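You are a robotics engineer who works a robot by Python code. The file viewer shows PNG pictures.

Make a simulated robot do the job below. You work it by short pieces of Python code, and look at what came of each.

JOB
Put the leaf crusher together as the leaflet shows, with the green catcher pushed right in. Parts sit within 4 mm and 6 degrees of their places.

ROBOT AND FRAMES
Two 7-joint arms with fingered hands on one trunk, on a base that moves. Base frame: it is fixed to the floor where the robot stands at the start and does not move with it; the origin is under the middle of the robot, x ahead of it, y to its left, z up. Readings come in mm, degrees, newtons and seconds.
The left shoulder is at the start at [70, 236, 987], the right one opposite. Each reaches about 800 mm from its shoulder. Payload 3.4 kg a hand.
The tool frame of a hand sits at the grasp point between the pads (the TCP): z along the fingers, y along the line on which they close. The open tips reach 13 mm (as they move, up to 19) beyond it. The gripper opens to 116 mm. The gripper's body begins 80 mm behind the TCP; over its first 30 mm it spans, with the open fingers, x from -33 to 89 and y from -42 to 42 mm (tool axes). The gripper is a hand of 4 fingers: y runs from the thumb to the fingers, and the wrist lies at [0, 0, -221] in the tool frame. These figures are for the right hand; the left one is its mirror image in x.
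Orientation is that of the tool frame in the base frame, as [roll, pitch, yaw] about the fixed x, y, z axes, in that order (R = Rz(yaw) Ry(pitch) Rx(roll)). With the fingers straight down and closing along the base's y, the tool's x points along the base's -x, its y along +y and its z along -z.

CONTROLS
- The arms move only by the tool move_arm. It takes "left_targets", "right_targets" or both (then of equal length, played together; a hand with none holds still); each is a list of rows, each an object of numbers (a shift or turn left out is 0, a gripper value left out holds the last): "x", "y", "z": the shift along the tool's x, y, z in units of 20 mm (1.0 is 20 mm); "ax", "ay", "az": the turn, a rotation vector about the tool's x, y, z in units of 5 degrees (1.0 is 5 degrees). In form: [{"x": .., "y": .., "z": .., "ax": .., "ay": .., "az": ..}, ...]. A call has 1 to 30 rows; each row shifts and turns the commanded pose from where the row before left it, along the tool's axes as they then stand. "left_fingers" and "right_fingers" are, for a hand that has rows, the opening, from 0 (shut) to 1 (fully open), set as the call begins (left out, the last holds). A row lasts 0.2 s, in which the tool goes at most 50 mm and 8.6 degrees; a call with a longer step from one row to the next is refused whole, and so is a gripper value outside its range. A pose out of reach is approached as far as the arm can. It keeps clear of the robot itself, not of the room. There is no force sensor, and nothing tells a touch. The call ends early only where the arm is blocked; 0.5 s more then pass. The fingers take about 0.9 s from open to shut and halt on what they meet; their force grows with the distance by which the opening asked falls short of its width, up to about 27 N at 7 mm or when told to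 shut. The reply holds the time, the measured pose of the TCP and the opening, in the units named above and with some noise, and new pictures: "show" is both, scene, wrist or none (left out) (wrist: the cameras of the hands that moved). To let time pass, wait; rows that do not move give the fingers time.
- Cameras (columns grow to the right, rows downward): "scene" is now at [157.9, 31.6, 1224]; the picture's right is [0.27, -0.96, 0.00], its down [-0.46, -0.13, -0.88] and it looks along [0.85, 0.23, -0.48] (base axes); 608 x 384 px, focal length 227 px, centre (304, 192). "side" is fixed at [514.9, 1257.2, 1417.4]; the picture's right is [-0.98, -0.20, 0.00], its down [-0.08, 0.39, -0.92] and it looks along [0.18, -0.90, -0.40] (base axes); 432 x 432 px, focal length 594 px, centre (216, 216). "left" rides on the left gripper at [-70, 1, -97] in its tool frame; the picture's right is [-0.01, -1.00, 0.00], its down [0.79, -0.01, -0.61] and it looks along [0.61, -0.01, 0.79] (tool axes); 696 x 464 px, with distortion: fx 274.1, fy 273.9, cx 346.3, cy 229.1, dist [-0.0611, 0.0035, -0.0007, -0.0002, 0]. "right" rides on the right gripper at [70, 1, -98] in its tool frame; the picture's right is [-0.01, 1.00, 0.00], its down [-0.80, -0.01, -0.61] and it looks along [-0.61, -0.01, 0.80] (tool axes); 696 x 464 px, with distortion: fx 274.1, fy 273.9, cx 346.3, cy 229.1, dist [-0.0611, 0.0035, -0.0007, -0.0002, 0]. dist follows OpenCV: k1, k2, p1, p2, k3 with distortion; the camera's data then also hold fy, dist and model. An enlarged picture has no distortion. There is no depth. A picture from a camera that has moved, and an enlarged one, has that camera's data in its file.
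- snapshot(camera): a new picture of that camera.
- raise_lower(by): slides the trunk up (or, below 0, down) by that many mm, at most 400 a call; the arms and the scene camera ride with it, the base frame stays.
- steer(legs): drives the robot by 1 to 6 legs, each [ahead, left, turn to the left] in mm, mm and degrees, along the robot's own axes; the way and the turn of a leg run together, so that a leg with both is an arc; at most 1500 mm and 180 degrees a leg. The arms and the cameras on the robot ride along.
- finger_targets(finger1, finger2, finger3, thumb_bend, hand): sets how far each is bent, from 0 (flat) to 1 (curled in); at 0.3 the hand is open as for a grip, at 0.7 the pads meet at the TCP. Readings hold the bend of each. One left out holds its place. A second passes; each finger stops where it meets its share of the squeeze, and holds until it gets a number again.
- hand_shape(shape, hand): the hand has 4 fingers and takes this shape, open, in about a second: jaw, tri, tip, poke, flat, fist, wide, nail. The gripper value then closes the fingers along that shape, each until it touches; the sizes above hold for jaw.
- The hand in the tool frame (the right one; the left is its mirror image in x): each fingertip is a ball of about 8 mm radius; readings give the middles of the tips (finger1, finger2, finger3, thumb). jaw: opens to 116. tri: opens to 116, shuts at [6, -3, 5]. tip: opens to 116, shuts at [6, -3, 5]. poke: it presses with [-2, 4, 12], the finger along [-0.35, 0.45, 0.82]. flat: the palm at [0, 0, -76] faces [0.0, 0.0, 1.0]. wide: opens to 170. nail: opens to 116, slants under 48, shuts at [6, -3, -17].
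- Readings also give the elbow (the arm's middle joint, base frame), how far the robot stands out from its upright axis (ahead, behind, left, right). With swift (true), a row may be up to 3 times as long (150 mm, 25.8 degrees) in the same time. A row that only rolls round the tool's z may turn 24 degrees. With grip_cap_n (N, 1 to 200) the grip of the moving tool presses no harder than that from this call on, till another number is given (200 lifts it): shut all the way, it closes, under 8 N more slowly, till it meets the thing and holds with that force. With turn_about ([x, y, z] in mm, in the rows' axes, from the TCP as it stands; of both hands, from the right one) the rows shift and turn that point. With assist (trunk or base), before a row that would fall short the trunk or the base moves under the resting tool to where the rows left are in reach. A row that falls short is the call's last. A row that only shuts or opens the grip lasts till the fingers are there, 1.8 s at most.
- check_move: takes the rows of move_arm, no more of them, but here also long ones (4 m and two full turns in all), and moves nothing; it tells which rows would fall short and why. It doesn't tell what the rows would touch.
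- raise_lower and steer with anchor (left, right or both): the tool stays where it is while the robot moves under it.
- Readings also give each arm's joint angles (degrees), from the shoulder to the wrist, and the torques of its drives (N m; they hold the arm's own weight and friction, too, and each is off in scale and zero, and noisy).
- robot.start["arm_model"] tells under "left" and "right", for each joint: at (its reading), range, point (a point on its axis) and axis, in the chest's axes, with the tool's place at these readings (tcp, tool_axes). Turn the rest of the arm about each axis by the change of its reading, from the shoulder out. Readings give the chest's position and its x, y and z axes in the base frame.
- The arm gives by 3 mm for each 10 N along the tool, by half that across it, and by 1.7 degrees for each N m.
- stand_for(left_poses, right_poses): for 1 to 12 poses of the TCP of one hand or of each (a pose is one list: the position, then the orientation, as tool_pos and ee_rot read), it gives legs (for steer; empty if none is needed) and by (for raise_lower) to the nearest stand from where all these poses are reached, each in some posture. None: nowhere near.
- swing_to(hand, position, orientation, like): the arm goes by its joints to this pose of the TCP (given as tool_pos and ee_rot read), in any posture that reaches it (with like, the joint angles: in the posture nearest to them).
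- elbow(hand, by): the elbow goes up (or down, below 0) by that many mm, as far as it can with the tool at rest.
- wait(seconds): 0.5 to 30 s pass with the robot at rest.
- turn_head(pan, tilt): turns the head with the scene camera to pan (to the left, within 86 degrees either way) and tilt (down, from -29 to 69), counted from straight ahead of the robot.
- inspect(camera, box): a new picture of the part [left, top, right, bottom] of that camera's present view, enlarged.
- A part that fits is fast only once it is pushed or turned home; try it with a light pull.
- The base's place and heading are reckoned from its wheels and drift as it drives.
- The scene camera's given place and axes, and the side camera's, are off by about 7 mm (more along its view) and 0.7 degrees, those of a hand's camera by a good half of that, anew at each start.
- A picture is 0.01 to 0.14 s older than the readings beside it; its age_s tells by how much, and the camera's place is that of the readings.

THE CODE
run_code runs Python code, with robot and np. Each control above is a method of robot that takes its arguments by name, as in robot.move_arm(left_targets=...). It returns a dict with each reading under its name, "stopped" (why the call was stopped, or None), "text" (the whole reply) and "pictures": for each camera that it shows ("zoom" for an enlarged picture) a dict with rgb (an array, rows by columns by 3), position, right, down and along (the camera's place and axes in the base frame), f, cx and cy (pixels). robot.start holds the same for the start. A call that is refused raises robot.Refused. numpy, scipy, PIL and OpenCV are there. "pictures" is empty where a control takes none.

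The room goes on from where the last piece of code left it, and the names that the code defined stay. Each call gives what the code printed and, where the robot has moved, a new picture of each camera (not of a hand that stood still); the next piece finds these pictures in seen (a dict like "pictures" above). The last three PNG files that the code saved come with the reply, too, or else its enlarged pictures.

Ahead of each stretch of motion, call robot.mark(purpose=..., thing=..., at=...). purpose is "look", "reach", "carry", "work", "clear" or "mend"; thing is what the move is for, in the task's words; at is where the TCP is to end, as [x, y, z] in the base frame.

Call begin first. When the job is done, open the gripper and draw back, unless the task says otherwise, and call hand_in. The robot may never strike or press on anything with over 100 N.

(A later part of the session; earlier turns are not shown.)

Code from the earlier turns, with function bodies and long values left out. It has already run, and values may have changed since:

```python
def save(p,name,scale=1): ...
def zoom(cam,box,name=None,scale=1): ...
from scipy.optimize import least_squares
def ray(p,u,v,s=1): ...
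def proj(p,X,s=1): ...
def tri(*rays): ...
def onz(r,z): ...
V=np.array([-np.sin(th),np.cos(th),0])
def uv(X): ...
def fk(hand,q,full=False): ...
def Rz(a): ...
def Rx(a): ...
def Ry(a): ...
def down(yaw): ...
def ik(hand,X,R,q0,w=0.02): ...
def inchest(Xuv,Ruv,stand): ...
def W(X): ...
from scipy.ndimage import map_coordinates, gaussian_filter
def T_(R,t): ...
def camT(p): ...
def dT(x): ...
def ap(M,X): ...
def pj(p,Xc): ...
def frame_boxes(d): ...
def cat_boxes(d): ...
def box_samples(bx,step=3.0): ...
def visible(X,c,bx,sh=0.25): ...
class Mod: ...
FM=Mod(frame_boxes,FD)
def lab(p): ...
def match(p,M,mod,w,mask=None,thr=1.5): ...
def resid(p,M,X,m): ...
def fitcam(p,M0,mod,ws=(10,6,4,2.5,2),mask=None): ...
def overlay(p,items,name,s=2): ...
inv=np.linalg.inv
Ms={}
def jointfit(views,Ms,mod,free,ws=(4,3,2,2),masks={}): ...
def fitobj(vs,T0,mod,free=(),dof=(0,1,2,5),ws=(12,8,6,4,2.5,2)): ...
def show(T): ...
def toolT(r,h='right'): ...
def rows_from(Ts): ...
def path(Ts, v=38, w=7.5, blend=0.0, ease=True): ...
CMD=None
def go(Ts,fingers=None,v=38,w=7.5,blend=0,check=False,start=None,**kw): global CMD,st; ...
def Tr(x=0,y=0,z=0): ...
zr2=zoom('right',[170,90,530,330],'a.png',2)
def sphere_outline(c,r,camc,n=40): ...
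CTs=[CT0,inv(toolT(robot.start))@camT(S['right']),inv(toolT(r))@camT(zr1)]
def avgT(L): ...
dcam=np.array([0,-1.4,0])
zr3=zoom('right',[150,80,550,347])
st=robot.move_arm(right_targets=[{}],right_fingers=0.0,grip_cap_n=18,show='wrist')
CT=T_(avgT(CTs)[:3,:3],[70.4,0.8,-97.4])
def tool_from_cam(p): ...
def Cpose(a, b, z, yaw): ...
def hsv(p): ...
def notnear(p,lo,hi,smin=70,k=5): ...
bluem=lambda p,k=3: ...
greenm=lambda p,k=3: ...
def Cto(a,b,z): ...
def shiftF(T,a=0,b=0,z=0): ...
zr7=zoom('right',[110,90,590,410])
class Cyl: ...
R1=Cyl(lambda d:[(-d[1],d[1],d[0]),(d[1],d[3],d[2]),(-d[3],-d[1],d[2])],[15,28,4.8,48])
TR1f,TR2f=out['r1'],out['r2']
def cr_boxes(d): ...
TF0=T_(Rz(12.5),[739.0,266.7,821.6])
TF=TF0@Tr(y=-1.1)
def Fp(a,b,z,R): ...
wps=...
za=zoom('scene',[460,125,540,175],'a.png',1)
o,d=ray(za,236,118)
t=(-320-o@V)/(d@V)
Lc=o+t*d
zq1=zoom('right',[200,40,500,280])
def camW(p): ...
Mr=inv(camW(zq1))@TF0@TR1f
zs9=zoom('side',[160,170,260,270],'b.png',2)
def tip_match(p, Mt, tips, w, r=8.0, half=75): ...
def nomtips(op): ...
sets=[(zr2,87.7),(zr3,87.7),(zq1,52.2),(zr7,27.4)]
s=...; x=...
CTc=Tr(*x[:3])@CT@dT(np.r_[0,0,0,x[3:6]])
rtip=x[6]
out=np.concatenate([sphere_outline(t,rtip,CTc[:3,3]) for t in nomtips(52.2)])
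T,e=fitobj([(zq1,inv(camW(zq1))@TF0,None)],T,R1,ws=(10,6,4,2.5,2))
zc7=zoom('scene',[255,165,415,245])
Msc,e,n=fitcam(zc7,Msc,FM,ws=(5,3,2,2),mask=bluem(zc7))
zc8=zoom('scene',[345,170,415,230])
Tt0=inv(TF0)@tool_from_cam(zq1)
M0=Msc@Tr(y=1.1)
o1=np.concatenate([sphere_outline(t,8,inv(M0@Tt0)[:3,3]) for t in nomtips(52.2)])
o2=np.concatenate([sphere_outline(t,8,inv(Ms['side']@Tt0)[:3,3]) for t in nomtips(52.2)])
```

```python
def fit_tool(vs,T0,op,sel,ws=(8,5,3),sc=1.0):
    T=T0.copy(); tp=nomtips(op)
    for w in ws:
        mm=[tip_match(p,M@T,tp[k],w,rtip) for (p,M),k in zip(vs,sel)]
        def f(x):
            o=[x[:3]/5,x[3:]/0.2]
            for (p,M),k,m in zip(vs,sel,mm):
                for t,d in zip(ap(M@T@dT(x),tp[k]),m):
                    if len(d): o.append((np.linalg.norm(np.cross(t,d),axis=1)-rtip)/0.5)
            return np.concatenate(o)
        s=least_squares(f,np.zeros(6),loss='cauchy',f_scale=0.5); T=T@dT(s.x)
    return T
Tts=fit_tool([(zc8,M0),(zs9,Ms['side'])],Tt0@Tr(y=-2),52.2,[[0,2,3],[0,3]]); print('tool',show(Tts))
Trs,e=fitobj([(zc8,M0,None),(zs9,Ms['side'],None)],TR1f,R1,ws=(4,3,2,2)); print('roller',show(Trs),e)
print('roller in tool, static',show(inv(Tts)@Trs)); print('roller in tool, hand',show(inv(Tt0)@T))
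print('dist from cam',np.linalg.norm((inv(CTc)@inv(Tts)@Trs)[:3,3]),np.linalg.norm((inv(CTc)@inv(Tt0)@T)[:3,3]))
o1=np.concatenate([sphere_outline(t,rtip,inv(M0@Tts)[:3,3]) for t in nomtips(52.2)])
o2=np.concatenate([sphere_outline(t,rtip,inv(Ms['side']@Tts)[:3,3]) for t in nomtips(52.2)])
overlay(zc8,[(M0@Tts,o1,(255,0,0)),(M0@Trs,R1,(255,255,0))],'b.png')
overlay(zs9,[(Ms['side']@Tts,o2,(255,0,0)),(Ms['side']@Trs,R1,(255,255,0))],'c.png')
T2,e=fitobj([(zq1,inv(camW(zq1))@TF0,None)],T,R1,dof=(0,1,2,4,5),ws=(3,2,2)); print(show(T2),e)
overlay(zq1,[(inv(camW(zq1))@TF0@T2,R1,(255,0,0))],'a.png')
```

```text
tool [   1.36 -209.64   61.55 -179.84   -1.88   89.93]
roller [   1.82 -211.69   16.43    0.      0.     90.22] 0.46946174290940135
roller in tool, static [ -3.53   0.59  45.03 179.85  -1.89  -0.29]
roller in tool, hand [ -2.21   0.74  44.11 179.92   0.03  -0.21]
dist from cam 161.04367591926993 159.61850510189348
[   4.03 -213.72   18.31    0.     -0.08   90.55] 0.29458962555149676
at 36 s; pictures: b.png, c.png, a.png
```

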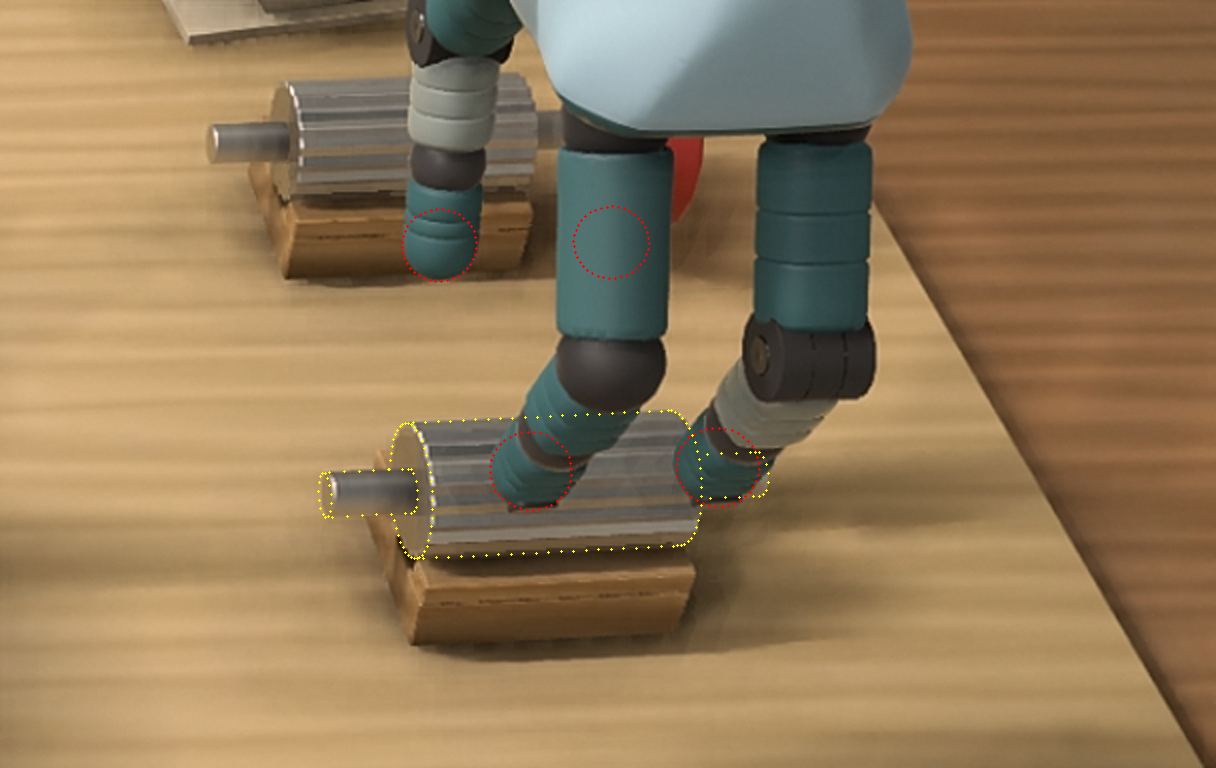

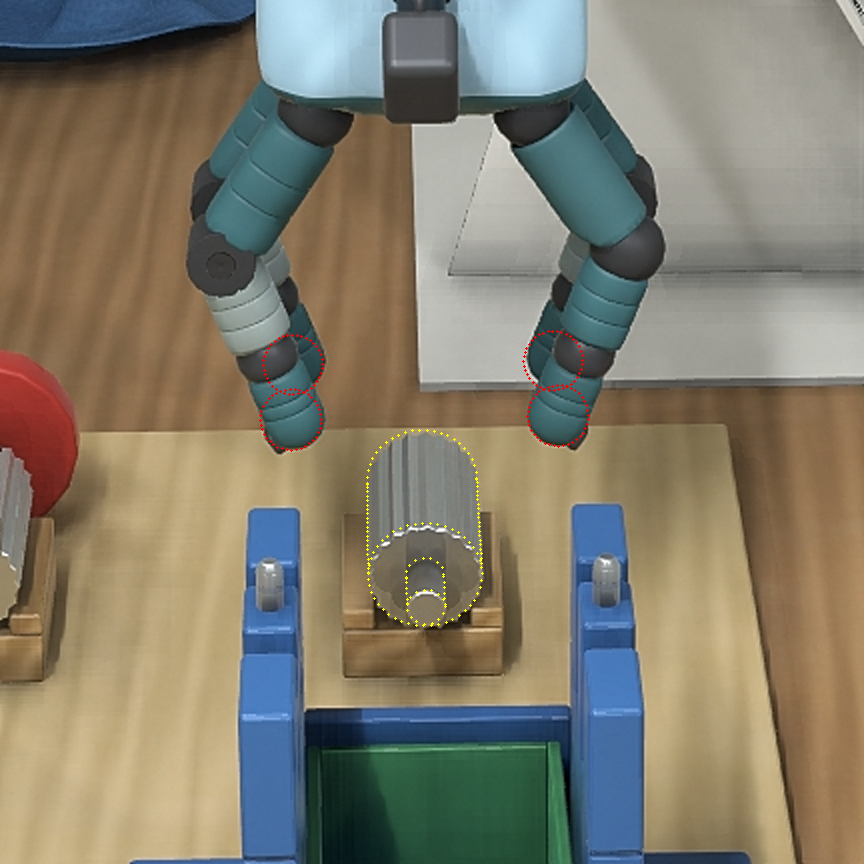

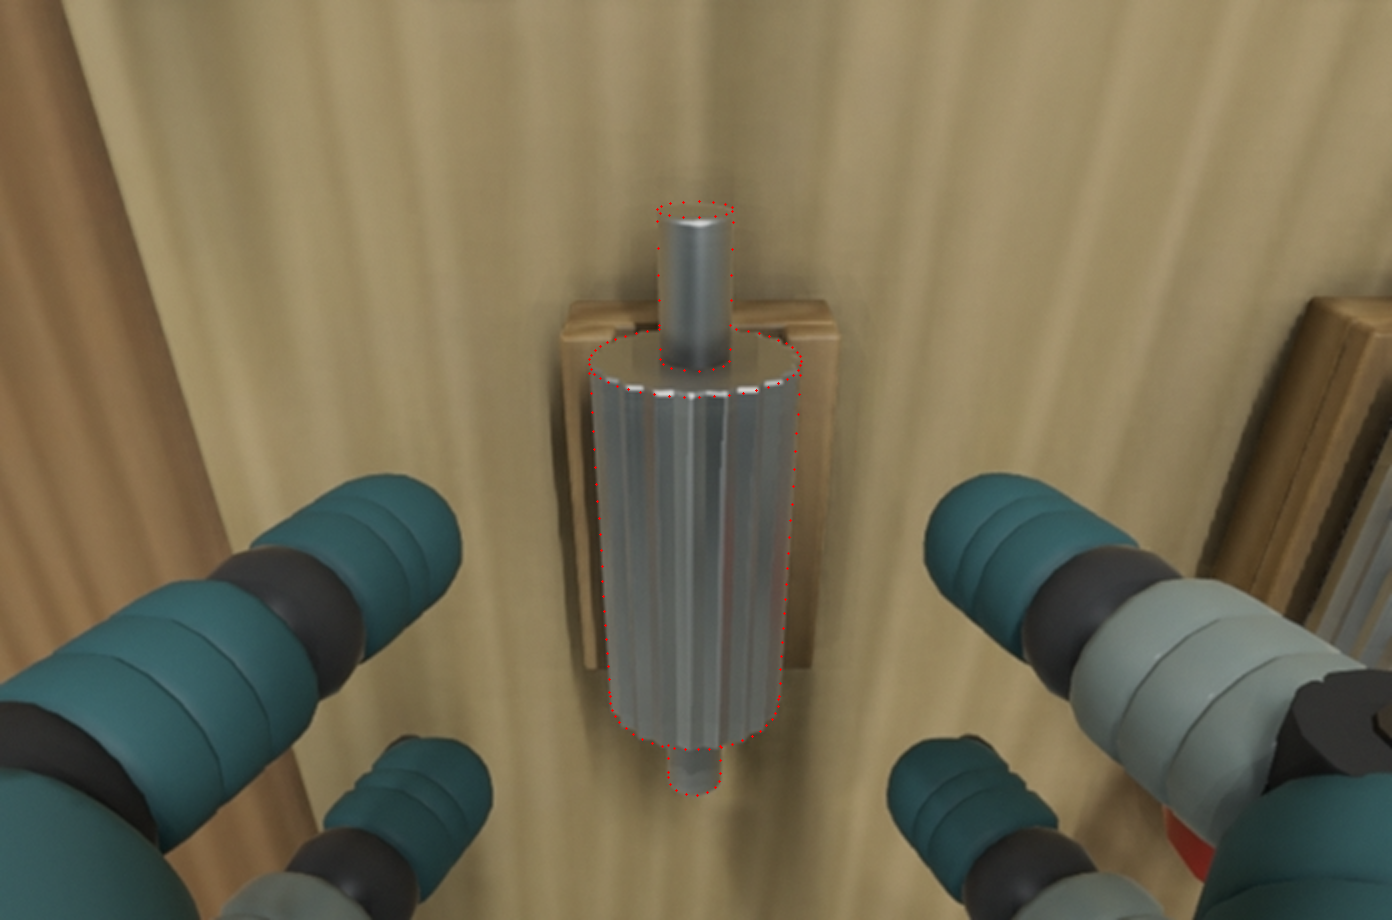

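```python
go([shiftF(CMD,0.6,-2.2,-38.5)],v=14,show='wrist')
def roller_in_tool(mod,H0,box=(200,60,500,300),ws=(8,5,3,2,2),dof=(0,1,2,4,5),mask=None):
    p=zoom('right',list(box)); H,e=fitobj([(p,inv(CTc),mask(p) if mask else None)],H0,mod,dof=dof,ws=ws); return p,H,e
zq2=zoom('right',[200,60,500,300])
H0=inv(tool_from_cam(zq2))@TF0@T
zq2,H1,e=roller_in_tool(R1,H0); print(show(H0),show(H1),e)
overlay(zq2,[(inv(CTc)@H1,R1,(255,0,0))],'a.png')
zs9=zoom('side',[180,200,240,260],'b.png',2)
```

```text
t 37.4 rows 5 err(tool axes) [ 1.04  0.18  0.9   0.1   0.   -0.3 ] open 52.2 q [98.9, 120.6, -96.7, 117.5, -93.8, 92.6, -138.2]
[  1.22   2.4    6.84 179.88  -0.03  -0.29] [  0.66   1.8    7.23 179.88  -0.5   -0.23] 0.27310874054221
at 37 s; pictures: scene, right, side, a.png, b.png
```

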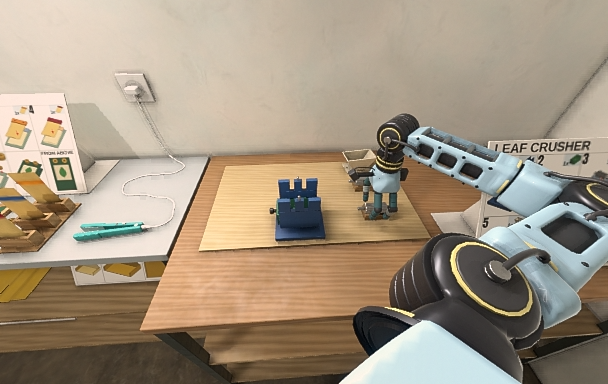

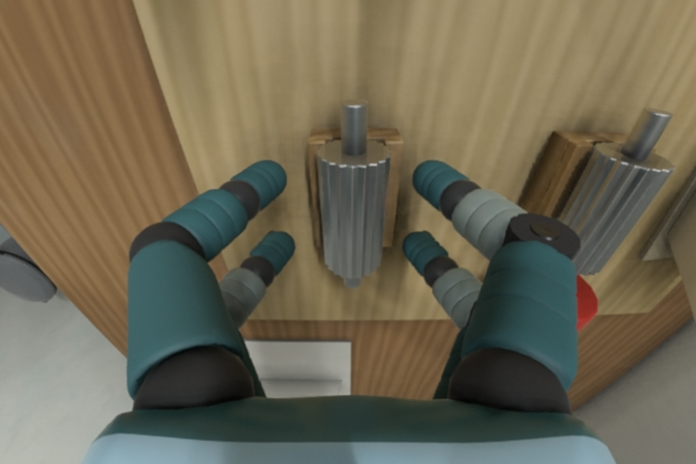

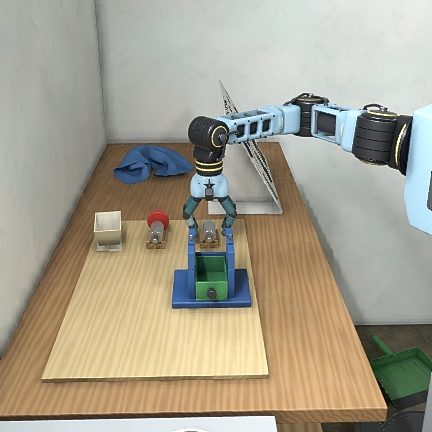

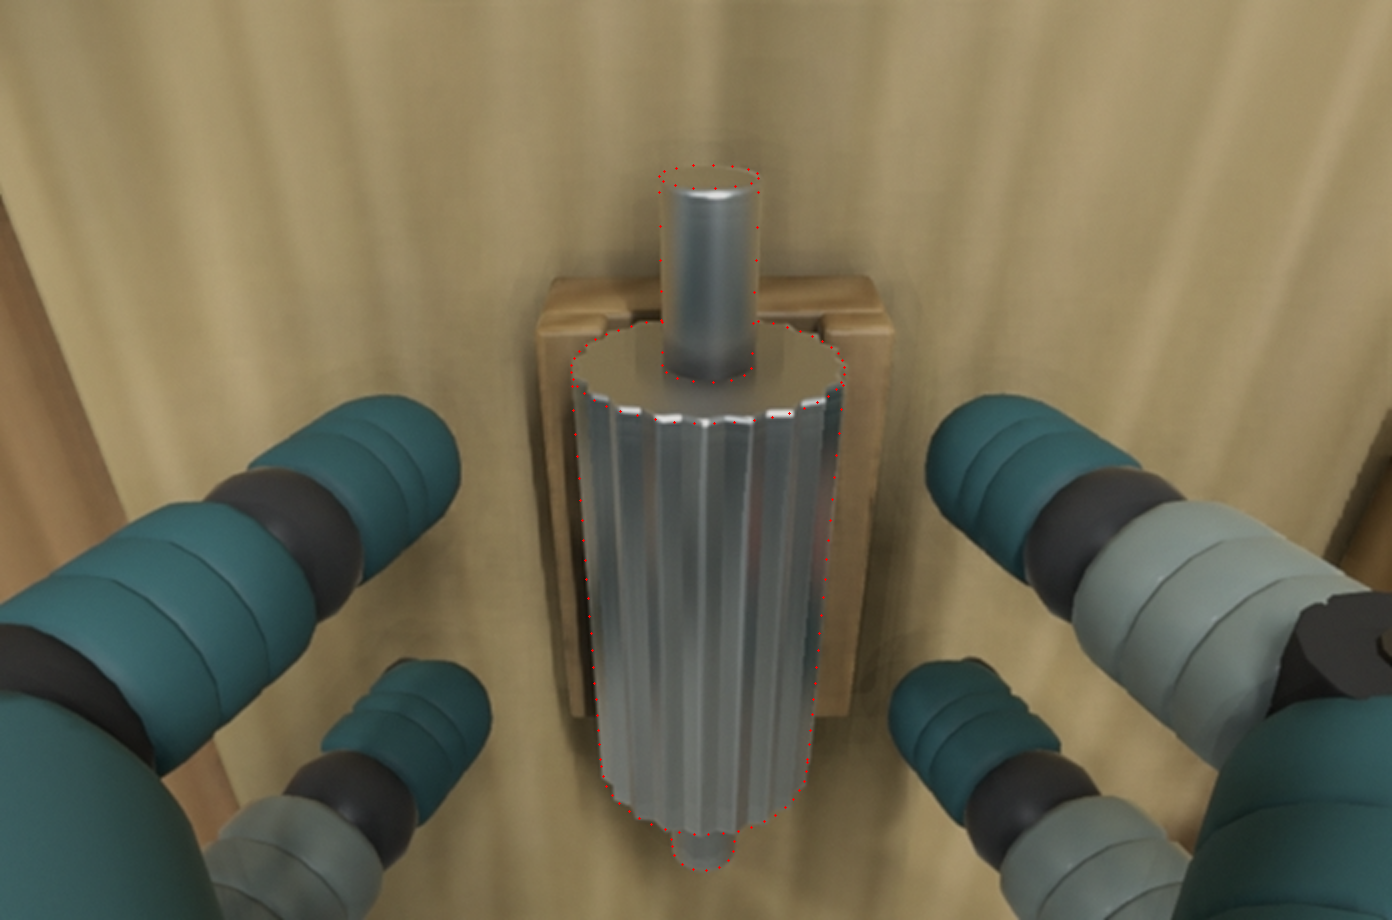

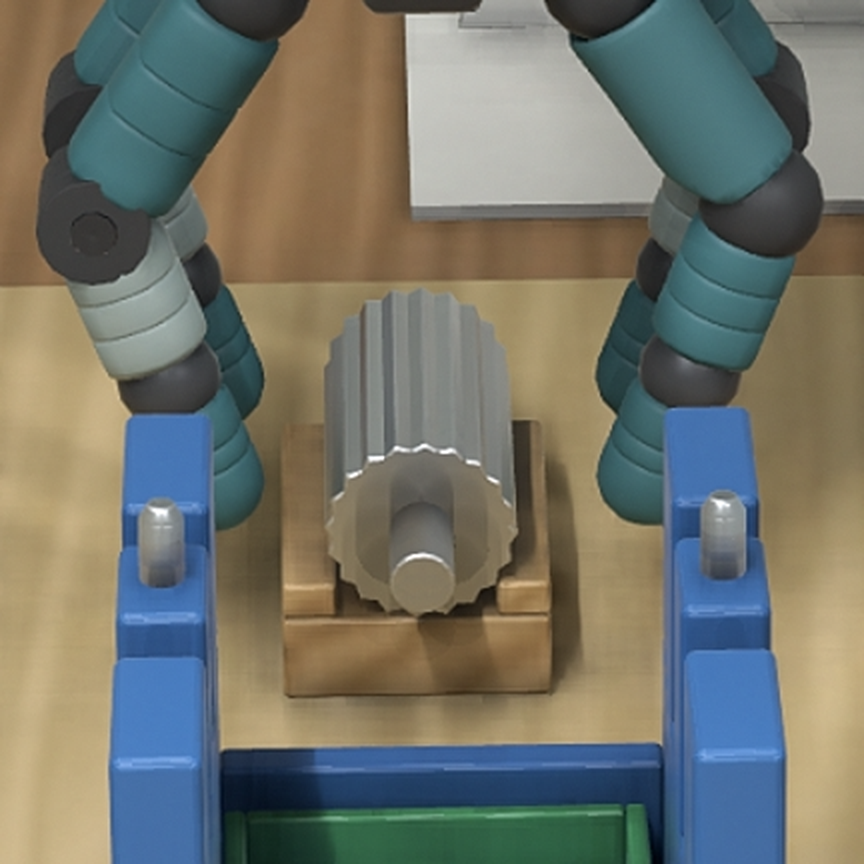

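```python
go([CMD@Tr(0.4,1.6,1.8)])
go([CMD],fingers=0.0,grip_cap_n=18,show='wrist')
print(st['right_fingertips'])
zq3,H1,e=roller_in_tool(R1,Tr(-.4,-1.8,-1.8)@H1); print(show(H1),e)
overlay(zq3,[(inv(CTc)@H1,R1,(255,0,0))],'a.png')
zs9=zoom('side',[180,200,240,260],'b.png',2)
```

```text
t 38.1 rows 1 err(tool axes) [ 0.56  1.23 -0.6   0.1   0.   -0.3 ] open 52.2 q [98.8, 120.2, -96.9, 116.9, -93.9, 92.3, -138.4]
t 40.1 rows 1 err(tool axes) [ 0.61  1.03 -0.2   0.1   0.   -0.3 ] open 25.2 q [98.8, 120.2, -97.0, 117.0, -93.9, 92.2, -138.4]
[[19.0, 21.0, 4.2], [-18.5, 20.2, 3.6], [-19.3, -19.0, 3.9], [18.8, -17.9, 4.3]]
[  0.75   0.92   5.01 179.87  -0.38   0.28] 0.46367790450395274
at 40 s; pictures: scene, right, side, a.png, b.png
```

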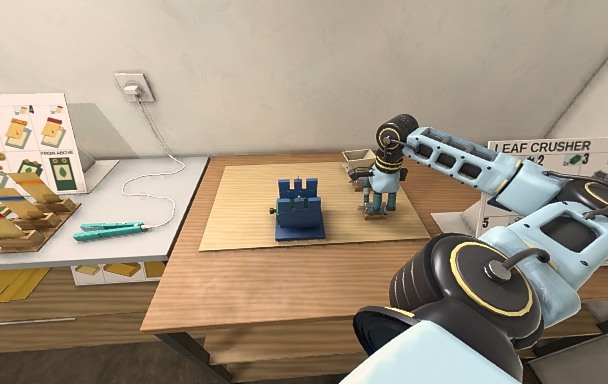

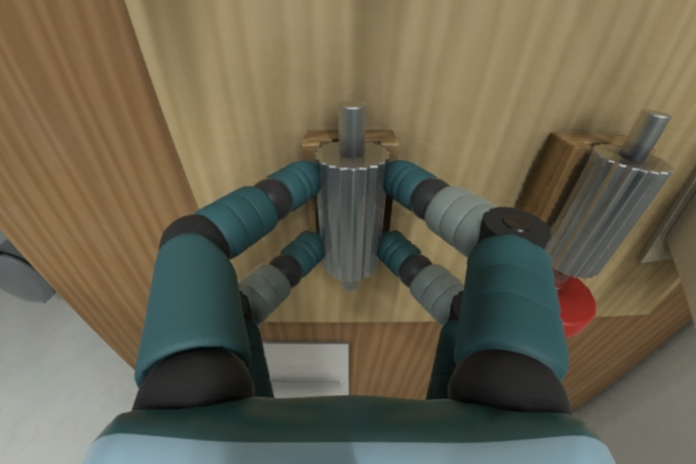

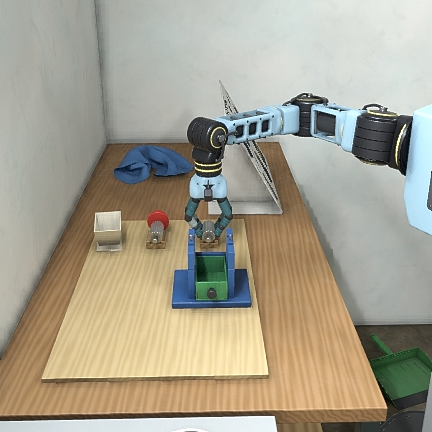

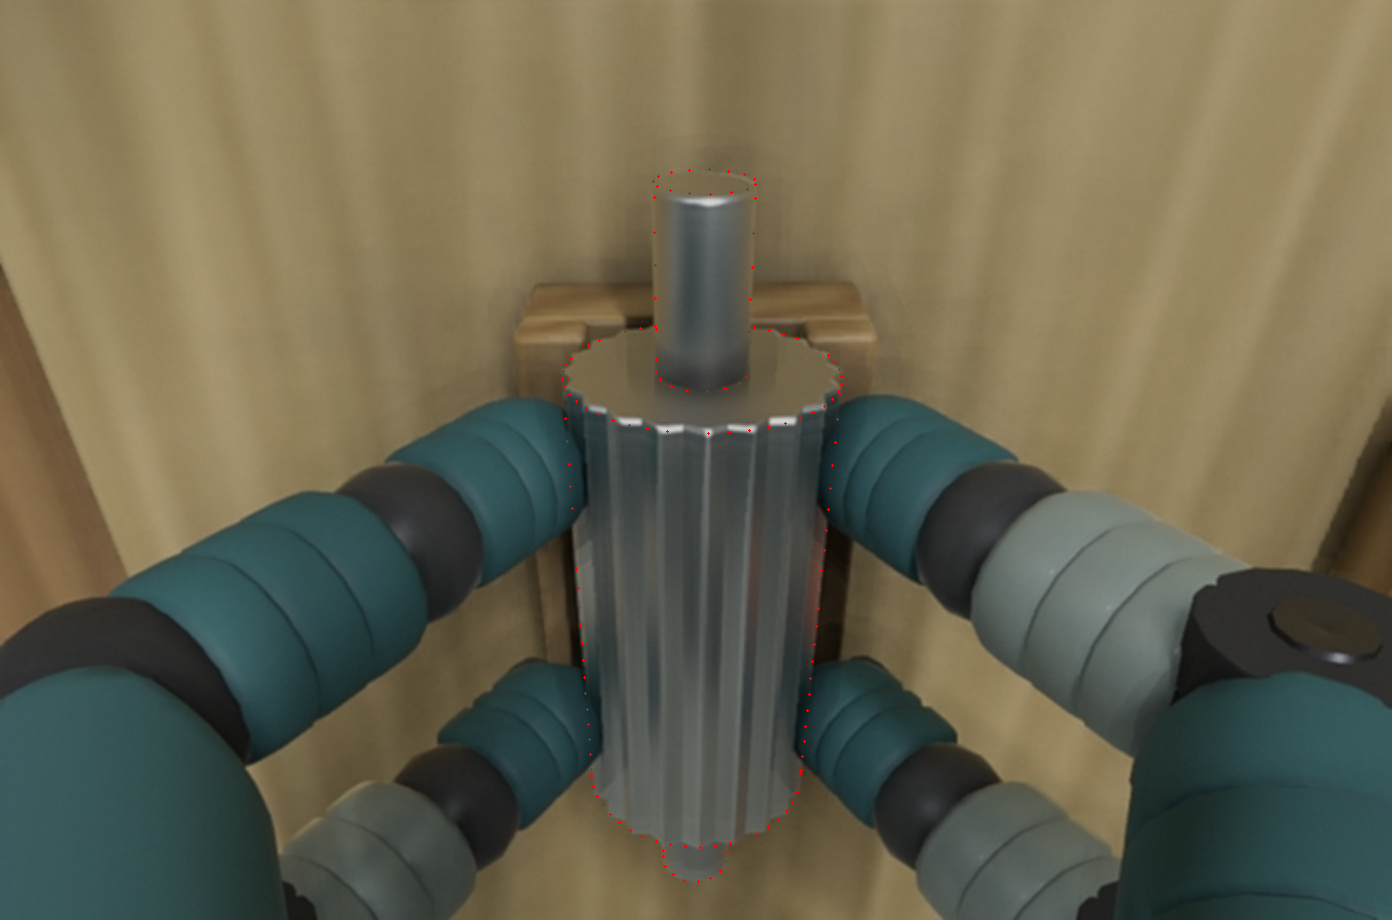

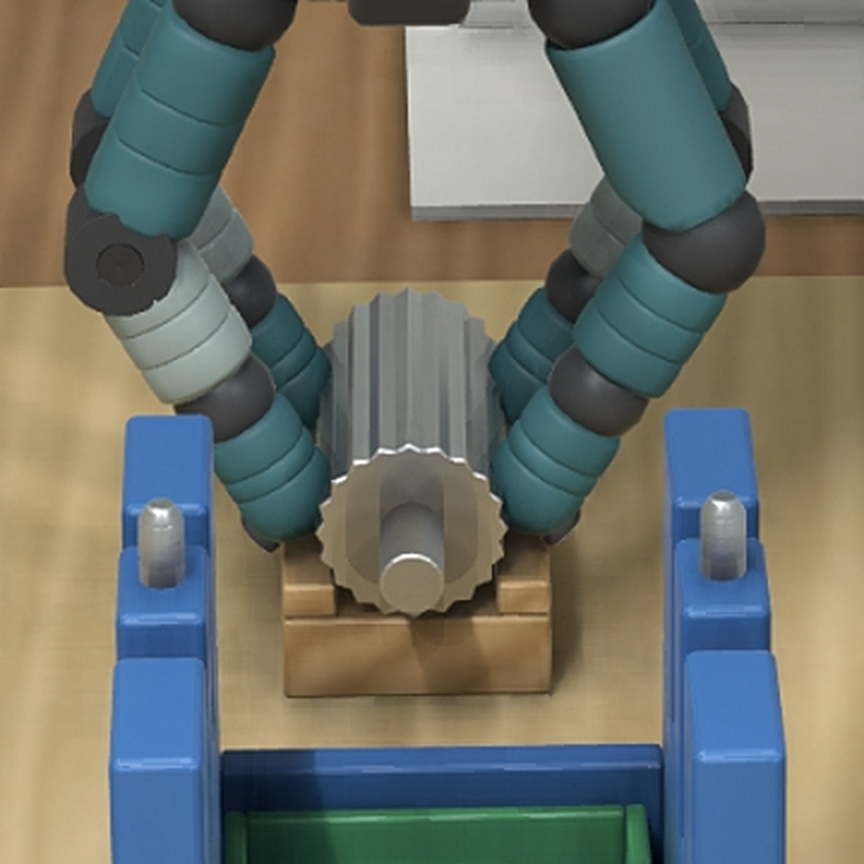

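```python
def flat(H):  # keep only the axis and the centre of a roller's pose
    x=H[:3,0]; z=np.array([0,0,-1.]); y=np.cross(z,x); y/=np.linalg.norm(y); return T_(np.stack([x,y,np.cross(x,y)],1),H[:3,3])
H1=flat(H1); print(show(H1))
SB=16.35; SZ=62.94+4.8
def Rp(a,b,z,yaw,H,roll=0): return TF@T_(Rz(yaw)@Rx(roll),[a,b,z])@inv(H)
wps=[Tr(z=45)@CMD,Rp(1,-150,118,55,H1),Rp(0,-60,138,8,H1),Rp(0,-SB,132,0,H1),Rp(0,-SB,110,0,H1)]
pp=path([CMD]+wps,blend=0.8,v=32)
for T in pp: print(ap(inv(TF)@T@H1,[[48,0,0],[-48,0,0]]).round().tolist())
go(wps,blend=0.8,v=32,check=True)
```

```text
[  0.75   0.92   5.01 180.    -0.38   0.28]
[[5.0, -163.0, 19.0], [5.0, -259.0, 19.0]]
[[5.0, -163.0, 29.0], [5.0, -259.0, 30.0]]
[[5.0, -162.0, 51.0], [4.0, -258.0, 51.0]]
[[8.0, -155.0, 70.0], [0.0, -251.0, 71.0]]
[[13.0, -144.0, 81.0], [-6.0, -238.0, 82.0]]
[[18.0, -133.0, 93.0], [-13.0, -224.0, 93.0]]
[[23.0, -123.0, 104.0], [-19.0, -209.0, 104.0]]
[[27.0, -113.0, 114.0], [-25.0, -194.0, 114.0]]
[[32.0, -104.0, 120.0], [-30.0, -177.0, 120.0]]
[[36.0, -94.0, 123.0], [-34.0, -160.0, 123.0]]
[[40.0, -85.0, 126.0], [-38.0, -142.0, 126.0]]
[[43.0, -77.0, 129.0], [-41.0, -123.0, 129.0]]
[[45.0, -69.0, 132.0], [-44.0, -104.0, 132.0]]
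[[47.0, -61.0, 135.0], [-46.0, -85.0, 135.0]]
[[48.0, -49.0, 136.0], [-47.0, -62.0, 136.0]]
[[48.0, -28.0, 132.0], [-48.0, -33.0, 132.0]]
[[48.0, -18.0, 119.0], [-48.0, -19.0, 119.0]]
[[48.0, -16.0, 110.0], [-48.0, -16.0, 110.0]]
17 every row is in reach
right fingertips at the last pose, as now bent (base frame): [[765.0, 234.0, 932.0], [727.0, 227.0, 932.0], [719.0, 265.0, 932.0], [756.0, 272.0, 932.0]]
at 40 s; pictures: scene, side
```

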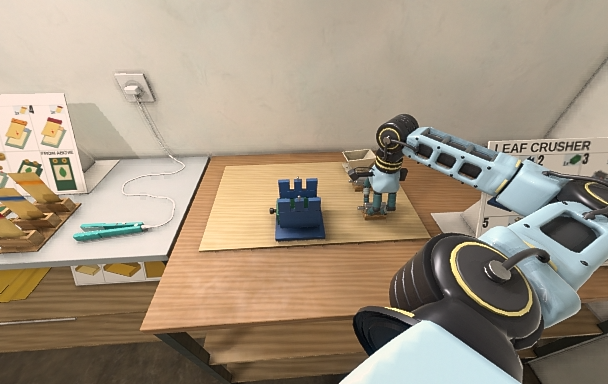

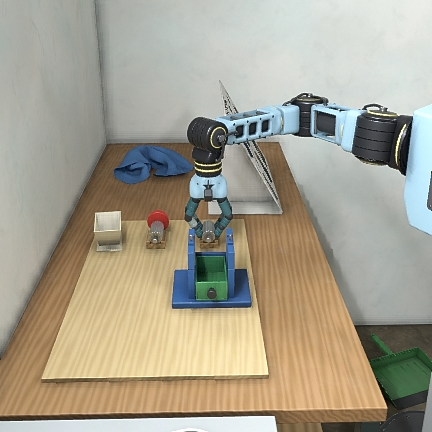

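```python
robot.mark(purpose='carry',thing='plain roller',at=Rp(0,-SB,SZ,0,H1)[:3,3].round().tolist())
wps[-1]=Rp(0,-SB,115,0,H1)
go(wps,blend=0.8,v=32,show='wrist')
def measure(mod,H,tag='',box=(170,40,530,330),sbox=(160,205,260,305),cbox=(255,160,345,235),TFe=None):
    global Msc,Mside
    p=zoom('right',list(box))
    H,e=fitobj([(p,inv(CTc),None)],H,mod,dof=(0,1,2,4,5) if isinstance(mod,Cyl) else range(6),ws=(5,3,2,2))
    Mf,e2,n=fitcam(p,inv(camW(p))@TF,FM,ws=(14,10,6,4,2.5,2),mask=bluem(p))
    Oh=inv(Mf)@inv(CTc)@H
    print('in tool',show(H),round(e,2)); print('frame by hand cam (in TF)',show(inv(TF)@camW(p)@Mf),round(e2,2),n); print('part in frame, hand  ',show(Oh))
    ps=zoom('side',list(sbox)); pc=zoom('scene',list(cbox))
    Msc,e,n=fitcam(pc,Msc,FM,ws=(4,3,2,2),mask=bluem(pc)); Mside,e,n=fitcam(ps,Mside,FM,ws=(4,3,2,2),mask=bluem(ps))
    overlay(p,[(inv(CTc)@H,mod,(255,255,0)),(Mf,FM,(255,0,0))],'a.png')
    overlay(ps,[(Mside@Oh,mod,(255,255,0)),(Mside,FM,(255,0,0))],'b.png')
    overlay(pc,[(Msc@Oh,mod,(255,255,0)),(Msc,FM,(255,0,0))],'c.png')
    return H,Oh,Mf,p,ps,pc
Mside=Ms['side']@Tr(y=-1.1)
H1,O1,Mf,p,ps,pc=measure(R1,H1)
```

```text
t 44.0 rows 17 err(tool axes) [ 0.01 -1.04  1.2  -0.1   0.22 -0.12] open 25.2 q [96.6, 84.9, -81.0, 113.3, -84.3, 103.7, -16.3]
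in tool [  0.68   0.89   5.18 180.     0.09   0.41] 0.44
frame by hand cam (in TF) [-0.48  0.96  1.76 -0.53  0.48  0.73] 0.38 218
part in frame, hand   [ -2.06 -18.14 110.59   0.48  -1.14  -0.73]
at 44 s; pictures: scene, right, side, a.png, b.png, c.png
```

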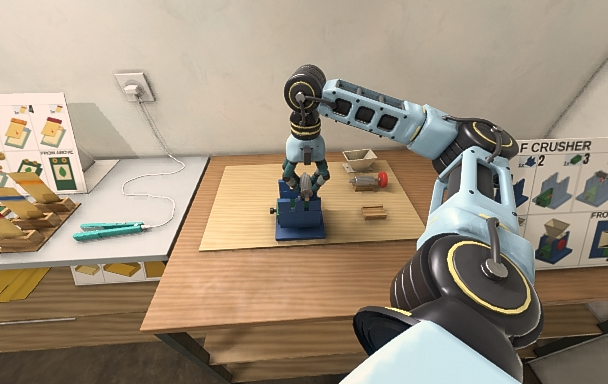

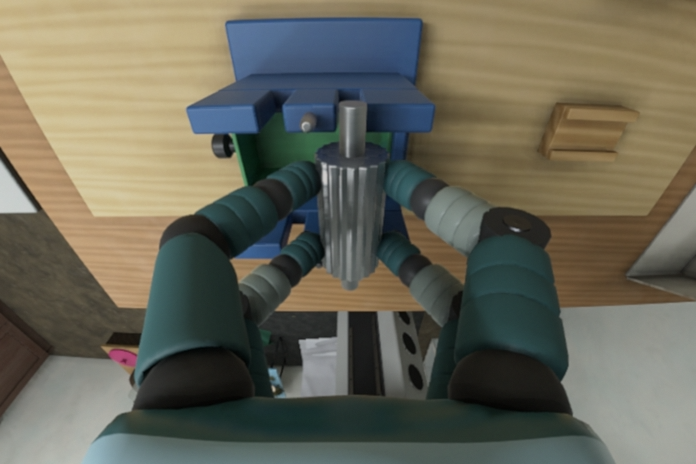

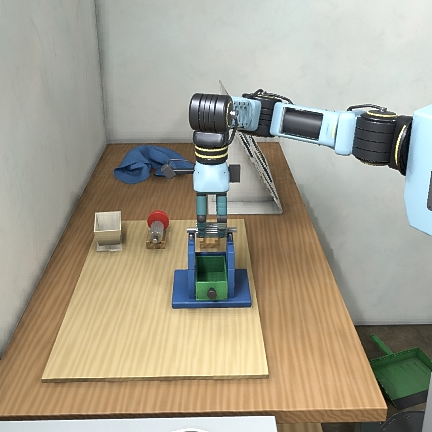

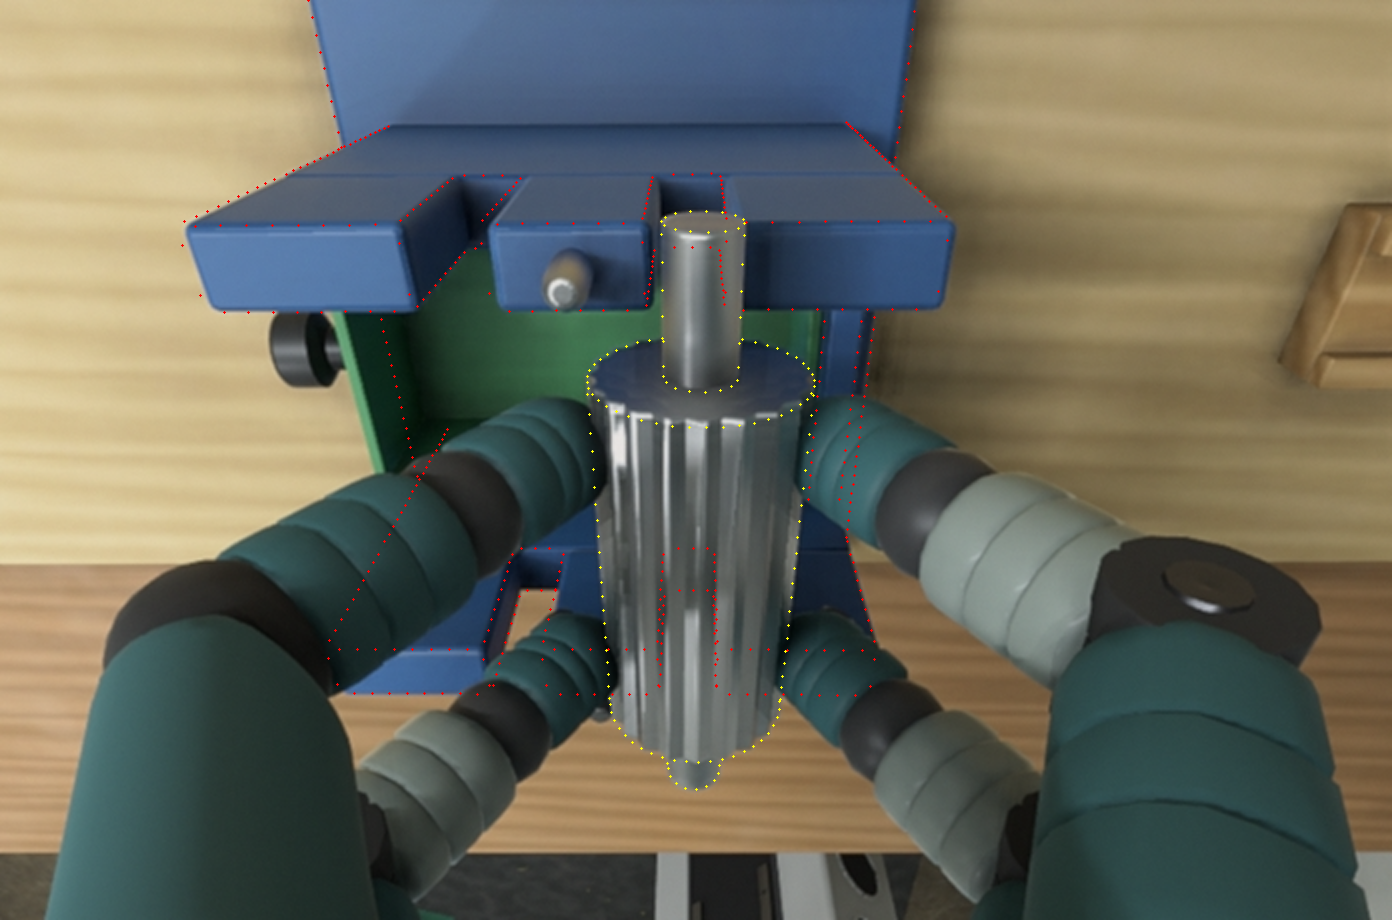

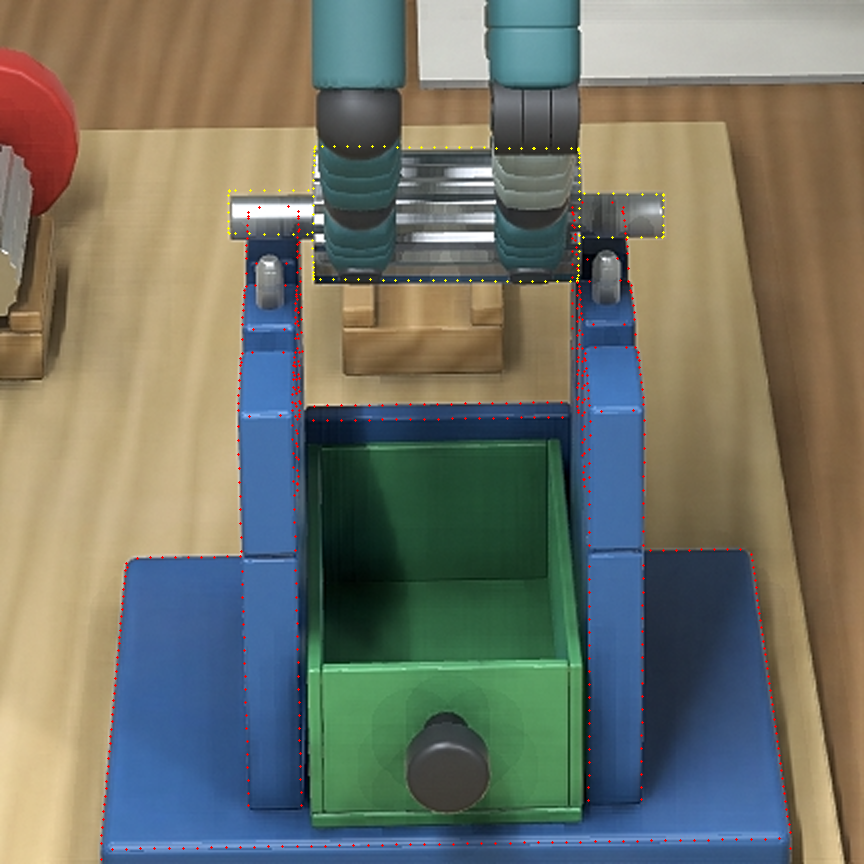

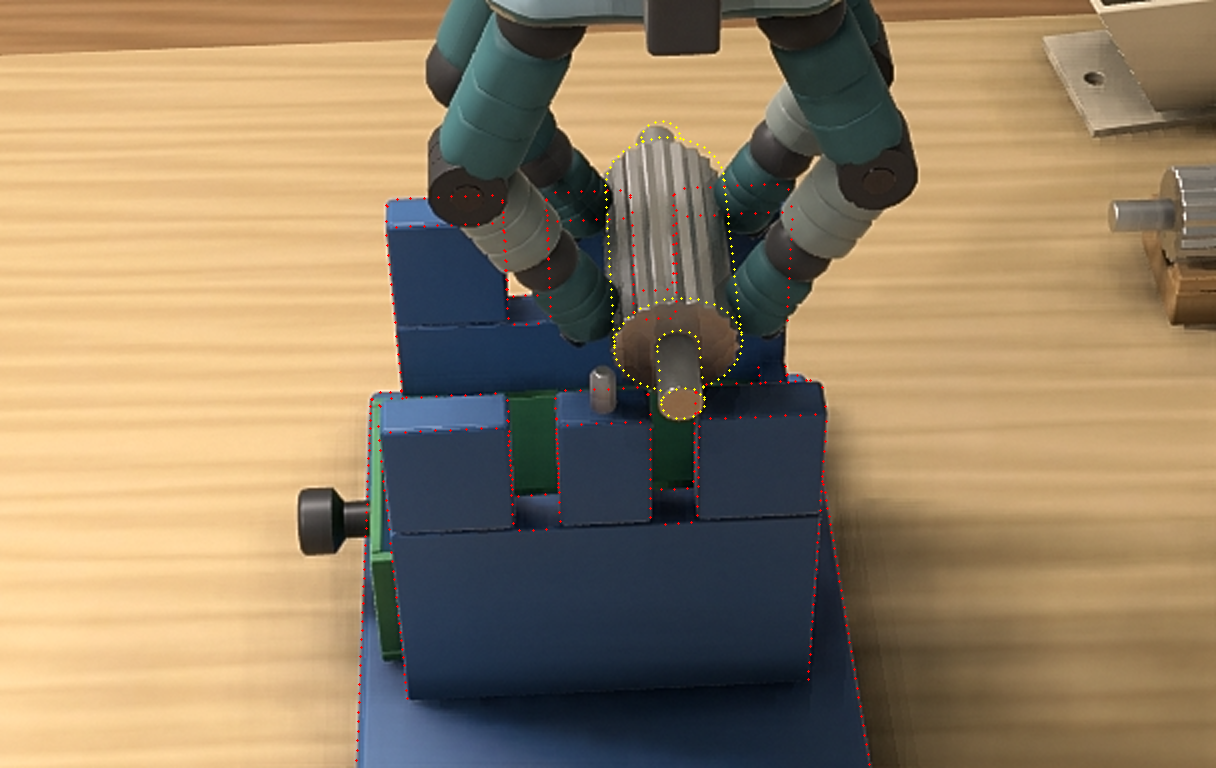

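```python
FM=Mod(frame_boxes,FM.d); FM.I,FM.F,FM.D=box_samples(frame_boxes(FM.d),1.5)
def refine(mod,H,O,p,ps,pc,dof=(0,1,2,4,5)):
    Os,e=fitobj([(ps,Mside,None),(pc,Msc,None)],O,mod,dof=dof,ws=(4,3,2,2)); print('static',show(Os),round(e,2))
    Mw=inv(camW(p)); Tf,e=fitobj([(p,Mw,bluem(p,2))],TF,FM,ws=(10,6,4,3,2)); Oh=inv(Tf)@camW(p)@inv(CTc)@H
    print('hand 4dof',show(Oh),round(e,2),'frame',show(inv(TF)@Tf))
    overlay(p,[(inv(CTc)@H,mod,(255,255,0)),(Mw@Tf,FM,(255,0,0))],'a.png')
    overlay(pc,[(Msc@Os,mod,(255,255,0)),(Msc,FM,(255,0,0))],'c.png')
    return Os,Oh
Os,Oh=refine(R1,H1,O1,p,ps,pc)
```

```text
static [ -2.43 -17.28 110.24   0.48  -0.54  -0.2 ] 0.4
hand 4dof [ -1.41 -17.27 111.64  -0.06  -0.66  -0.43] 0.51 frame [-0.1   1.13  0.89  0.    0.    0.43]
at 44 s; pictures: a.png, c.png
```

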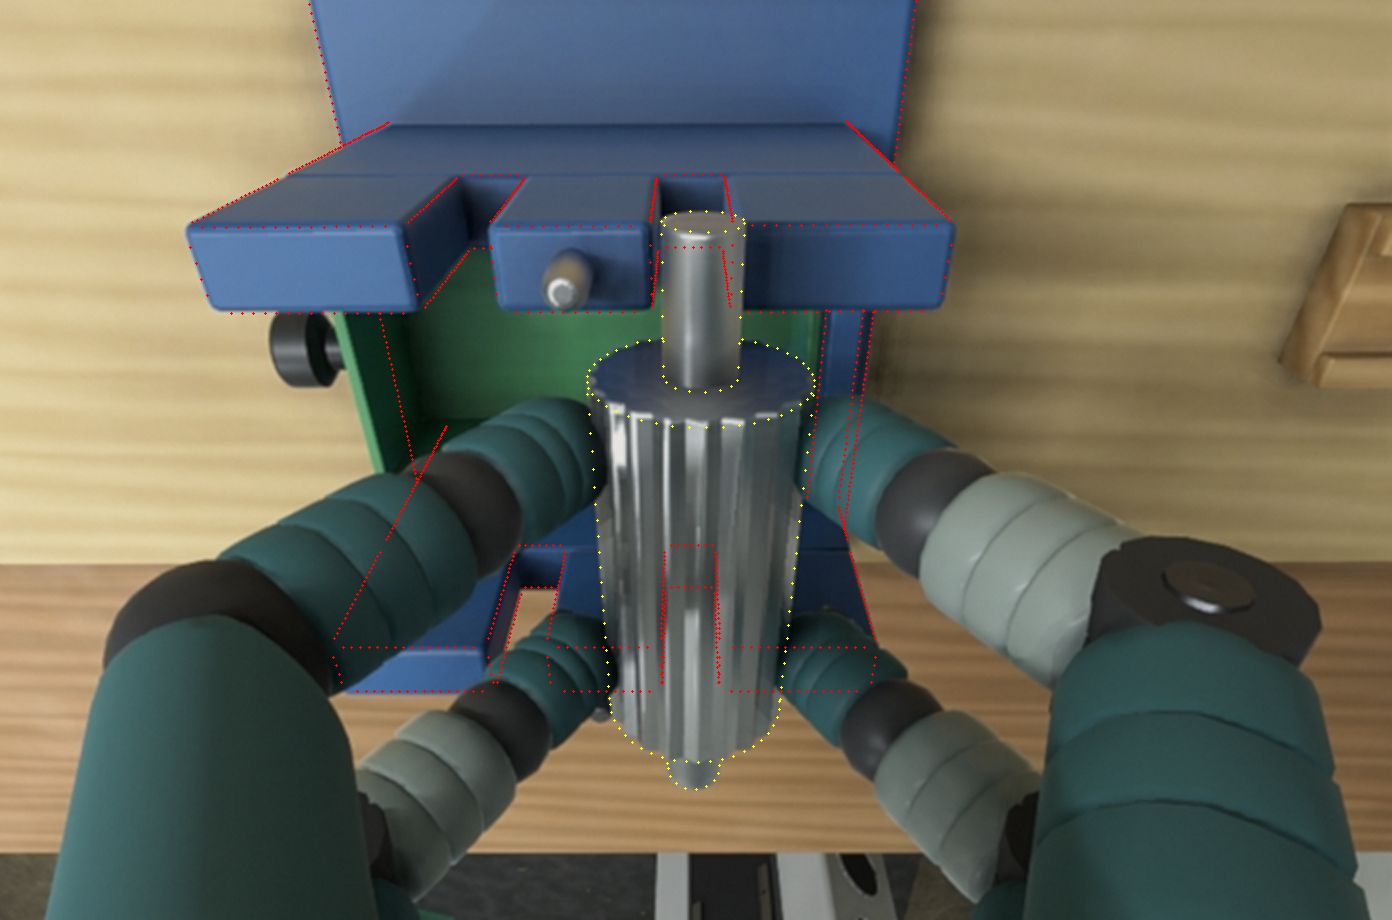

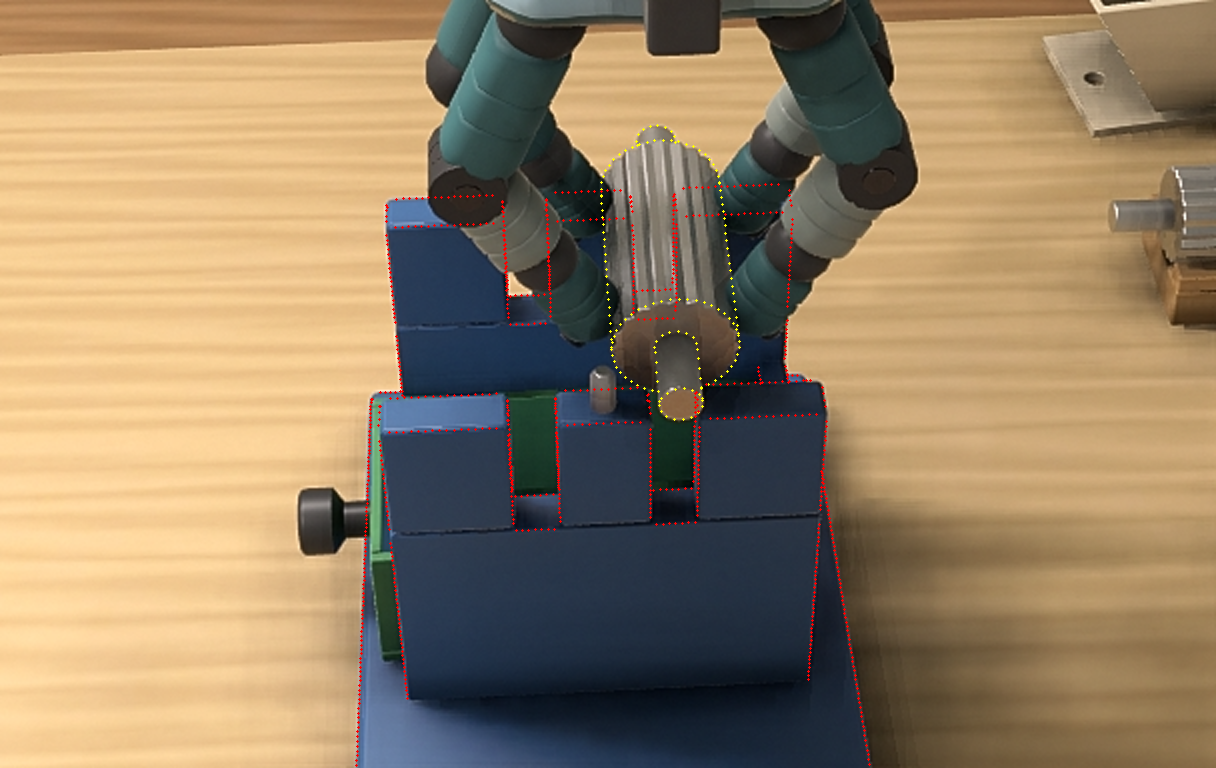

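```python
def corr(Onow,Owant): return TF@Owant@inv(Onow)@inv(TF)@CMD
On=T_(Rz(-0.3)@Ry(-0.5),[-2.2,-17.3,110.7])
go([corr(On,Tr(0.2,-SB,108)),corr(On,Tr(0.2,-SB,93))],v=6,show='wrist')
H1,O1,Mf,p,ps,pc=measure(R1,H1)
Os,Oh=refine(R1,H1,O1,p,ps,pc)
```

```text
t 45.5 rows 6 err(tool axes) [ 0.01 -0.56  0.79 -0.    0.22  0.08] open 24.9 q [94.5, 85.0, -82.0, 113.0, -85.3, 101.1, -17.1]
in tool [   0.57    0.69    5.57 -180.     -0.57    0.13] 0.44
frame by hand cam (in TF) [-0.15 -0.26  1.2   0.04  0.35  0.33] 0.36 426
part in frame, hand   [  0.9  -16.04  93.9   -0.01   0.18  -0.14]
static [  0.37 -16.1   93.15  -0.01   0.58  -0.06] 0.45
hand 4dof [  1.04 -16.16  94.2    0.02   0.52  -0.07] 0.53 frame [ 0.3  -0.18  0.88  0.    0.    0.26]
at 45 s; pictures: scene, right, side, b.png, a.png, c.png
```

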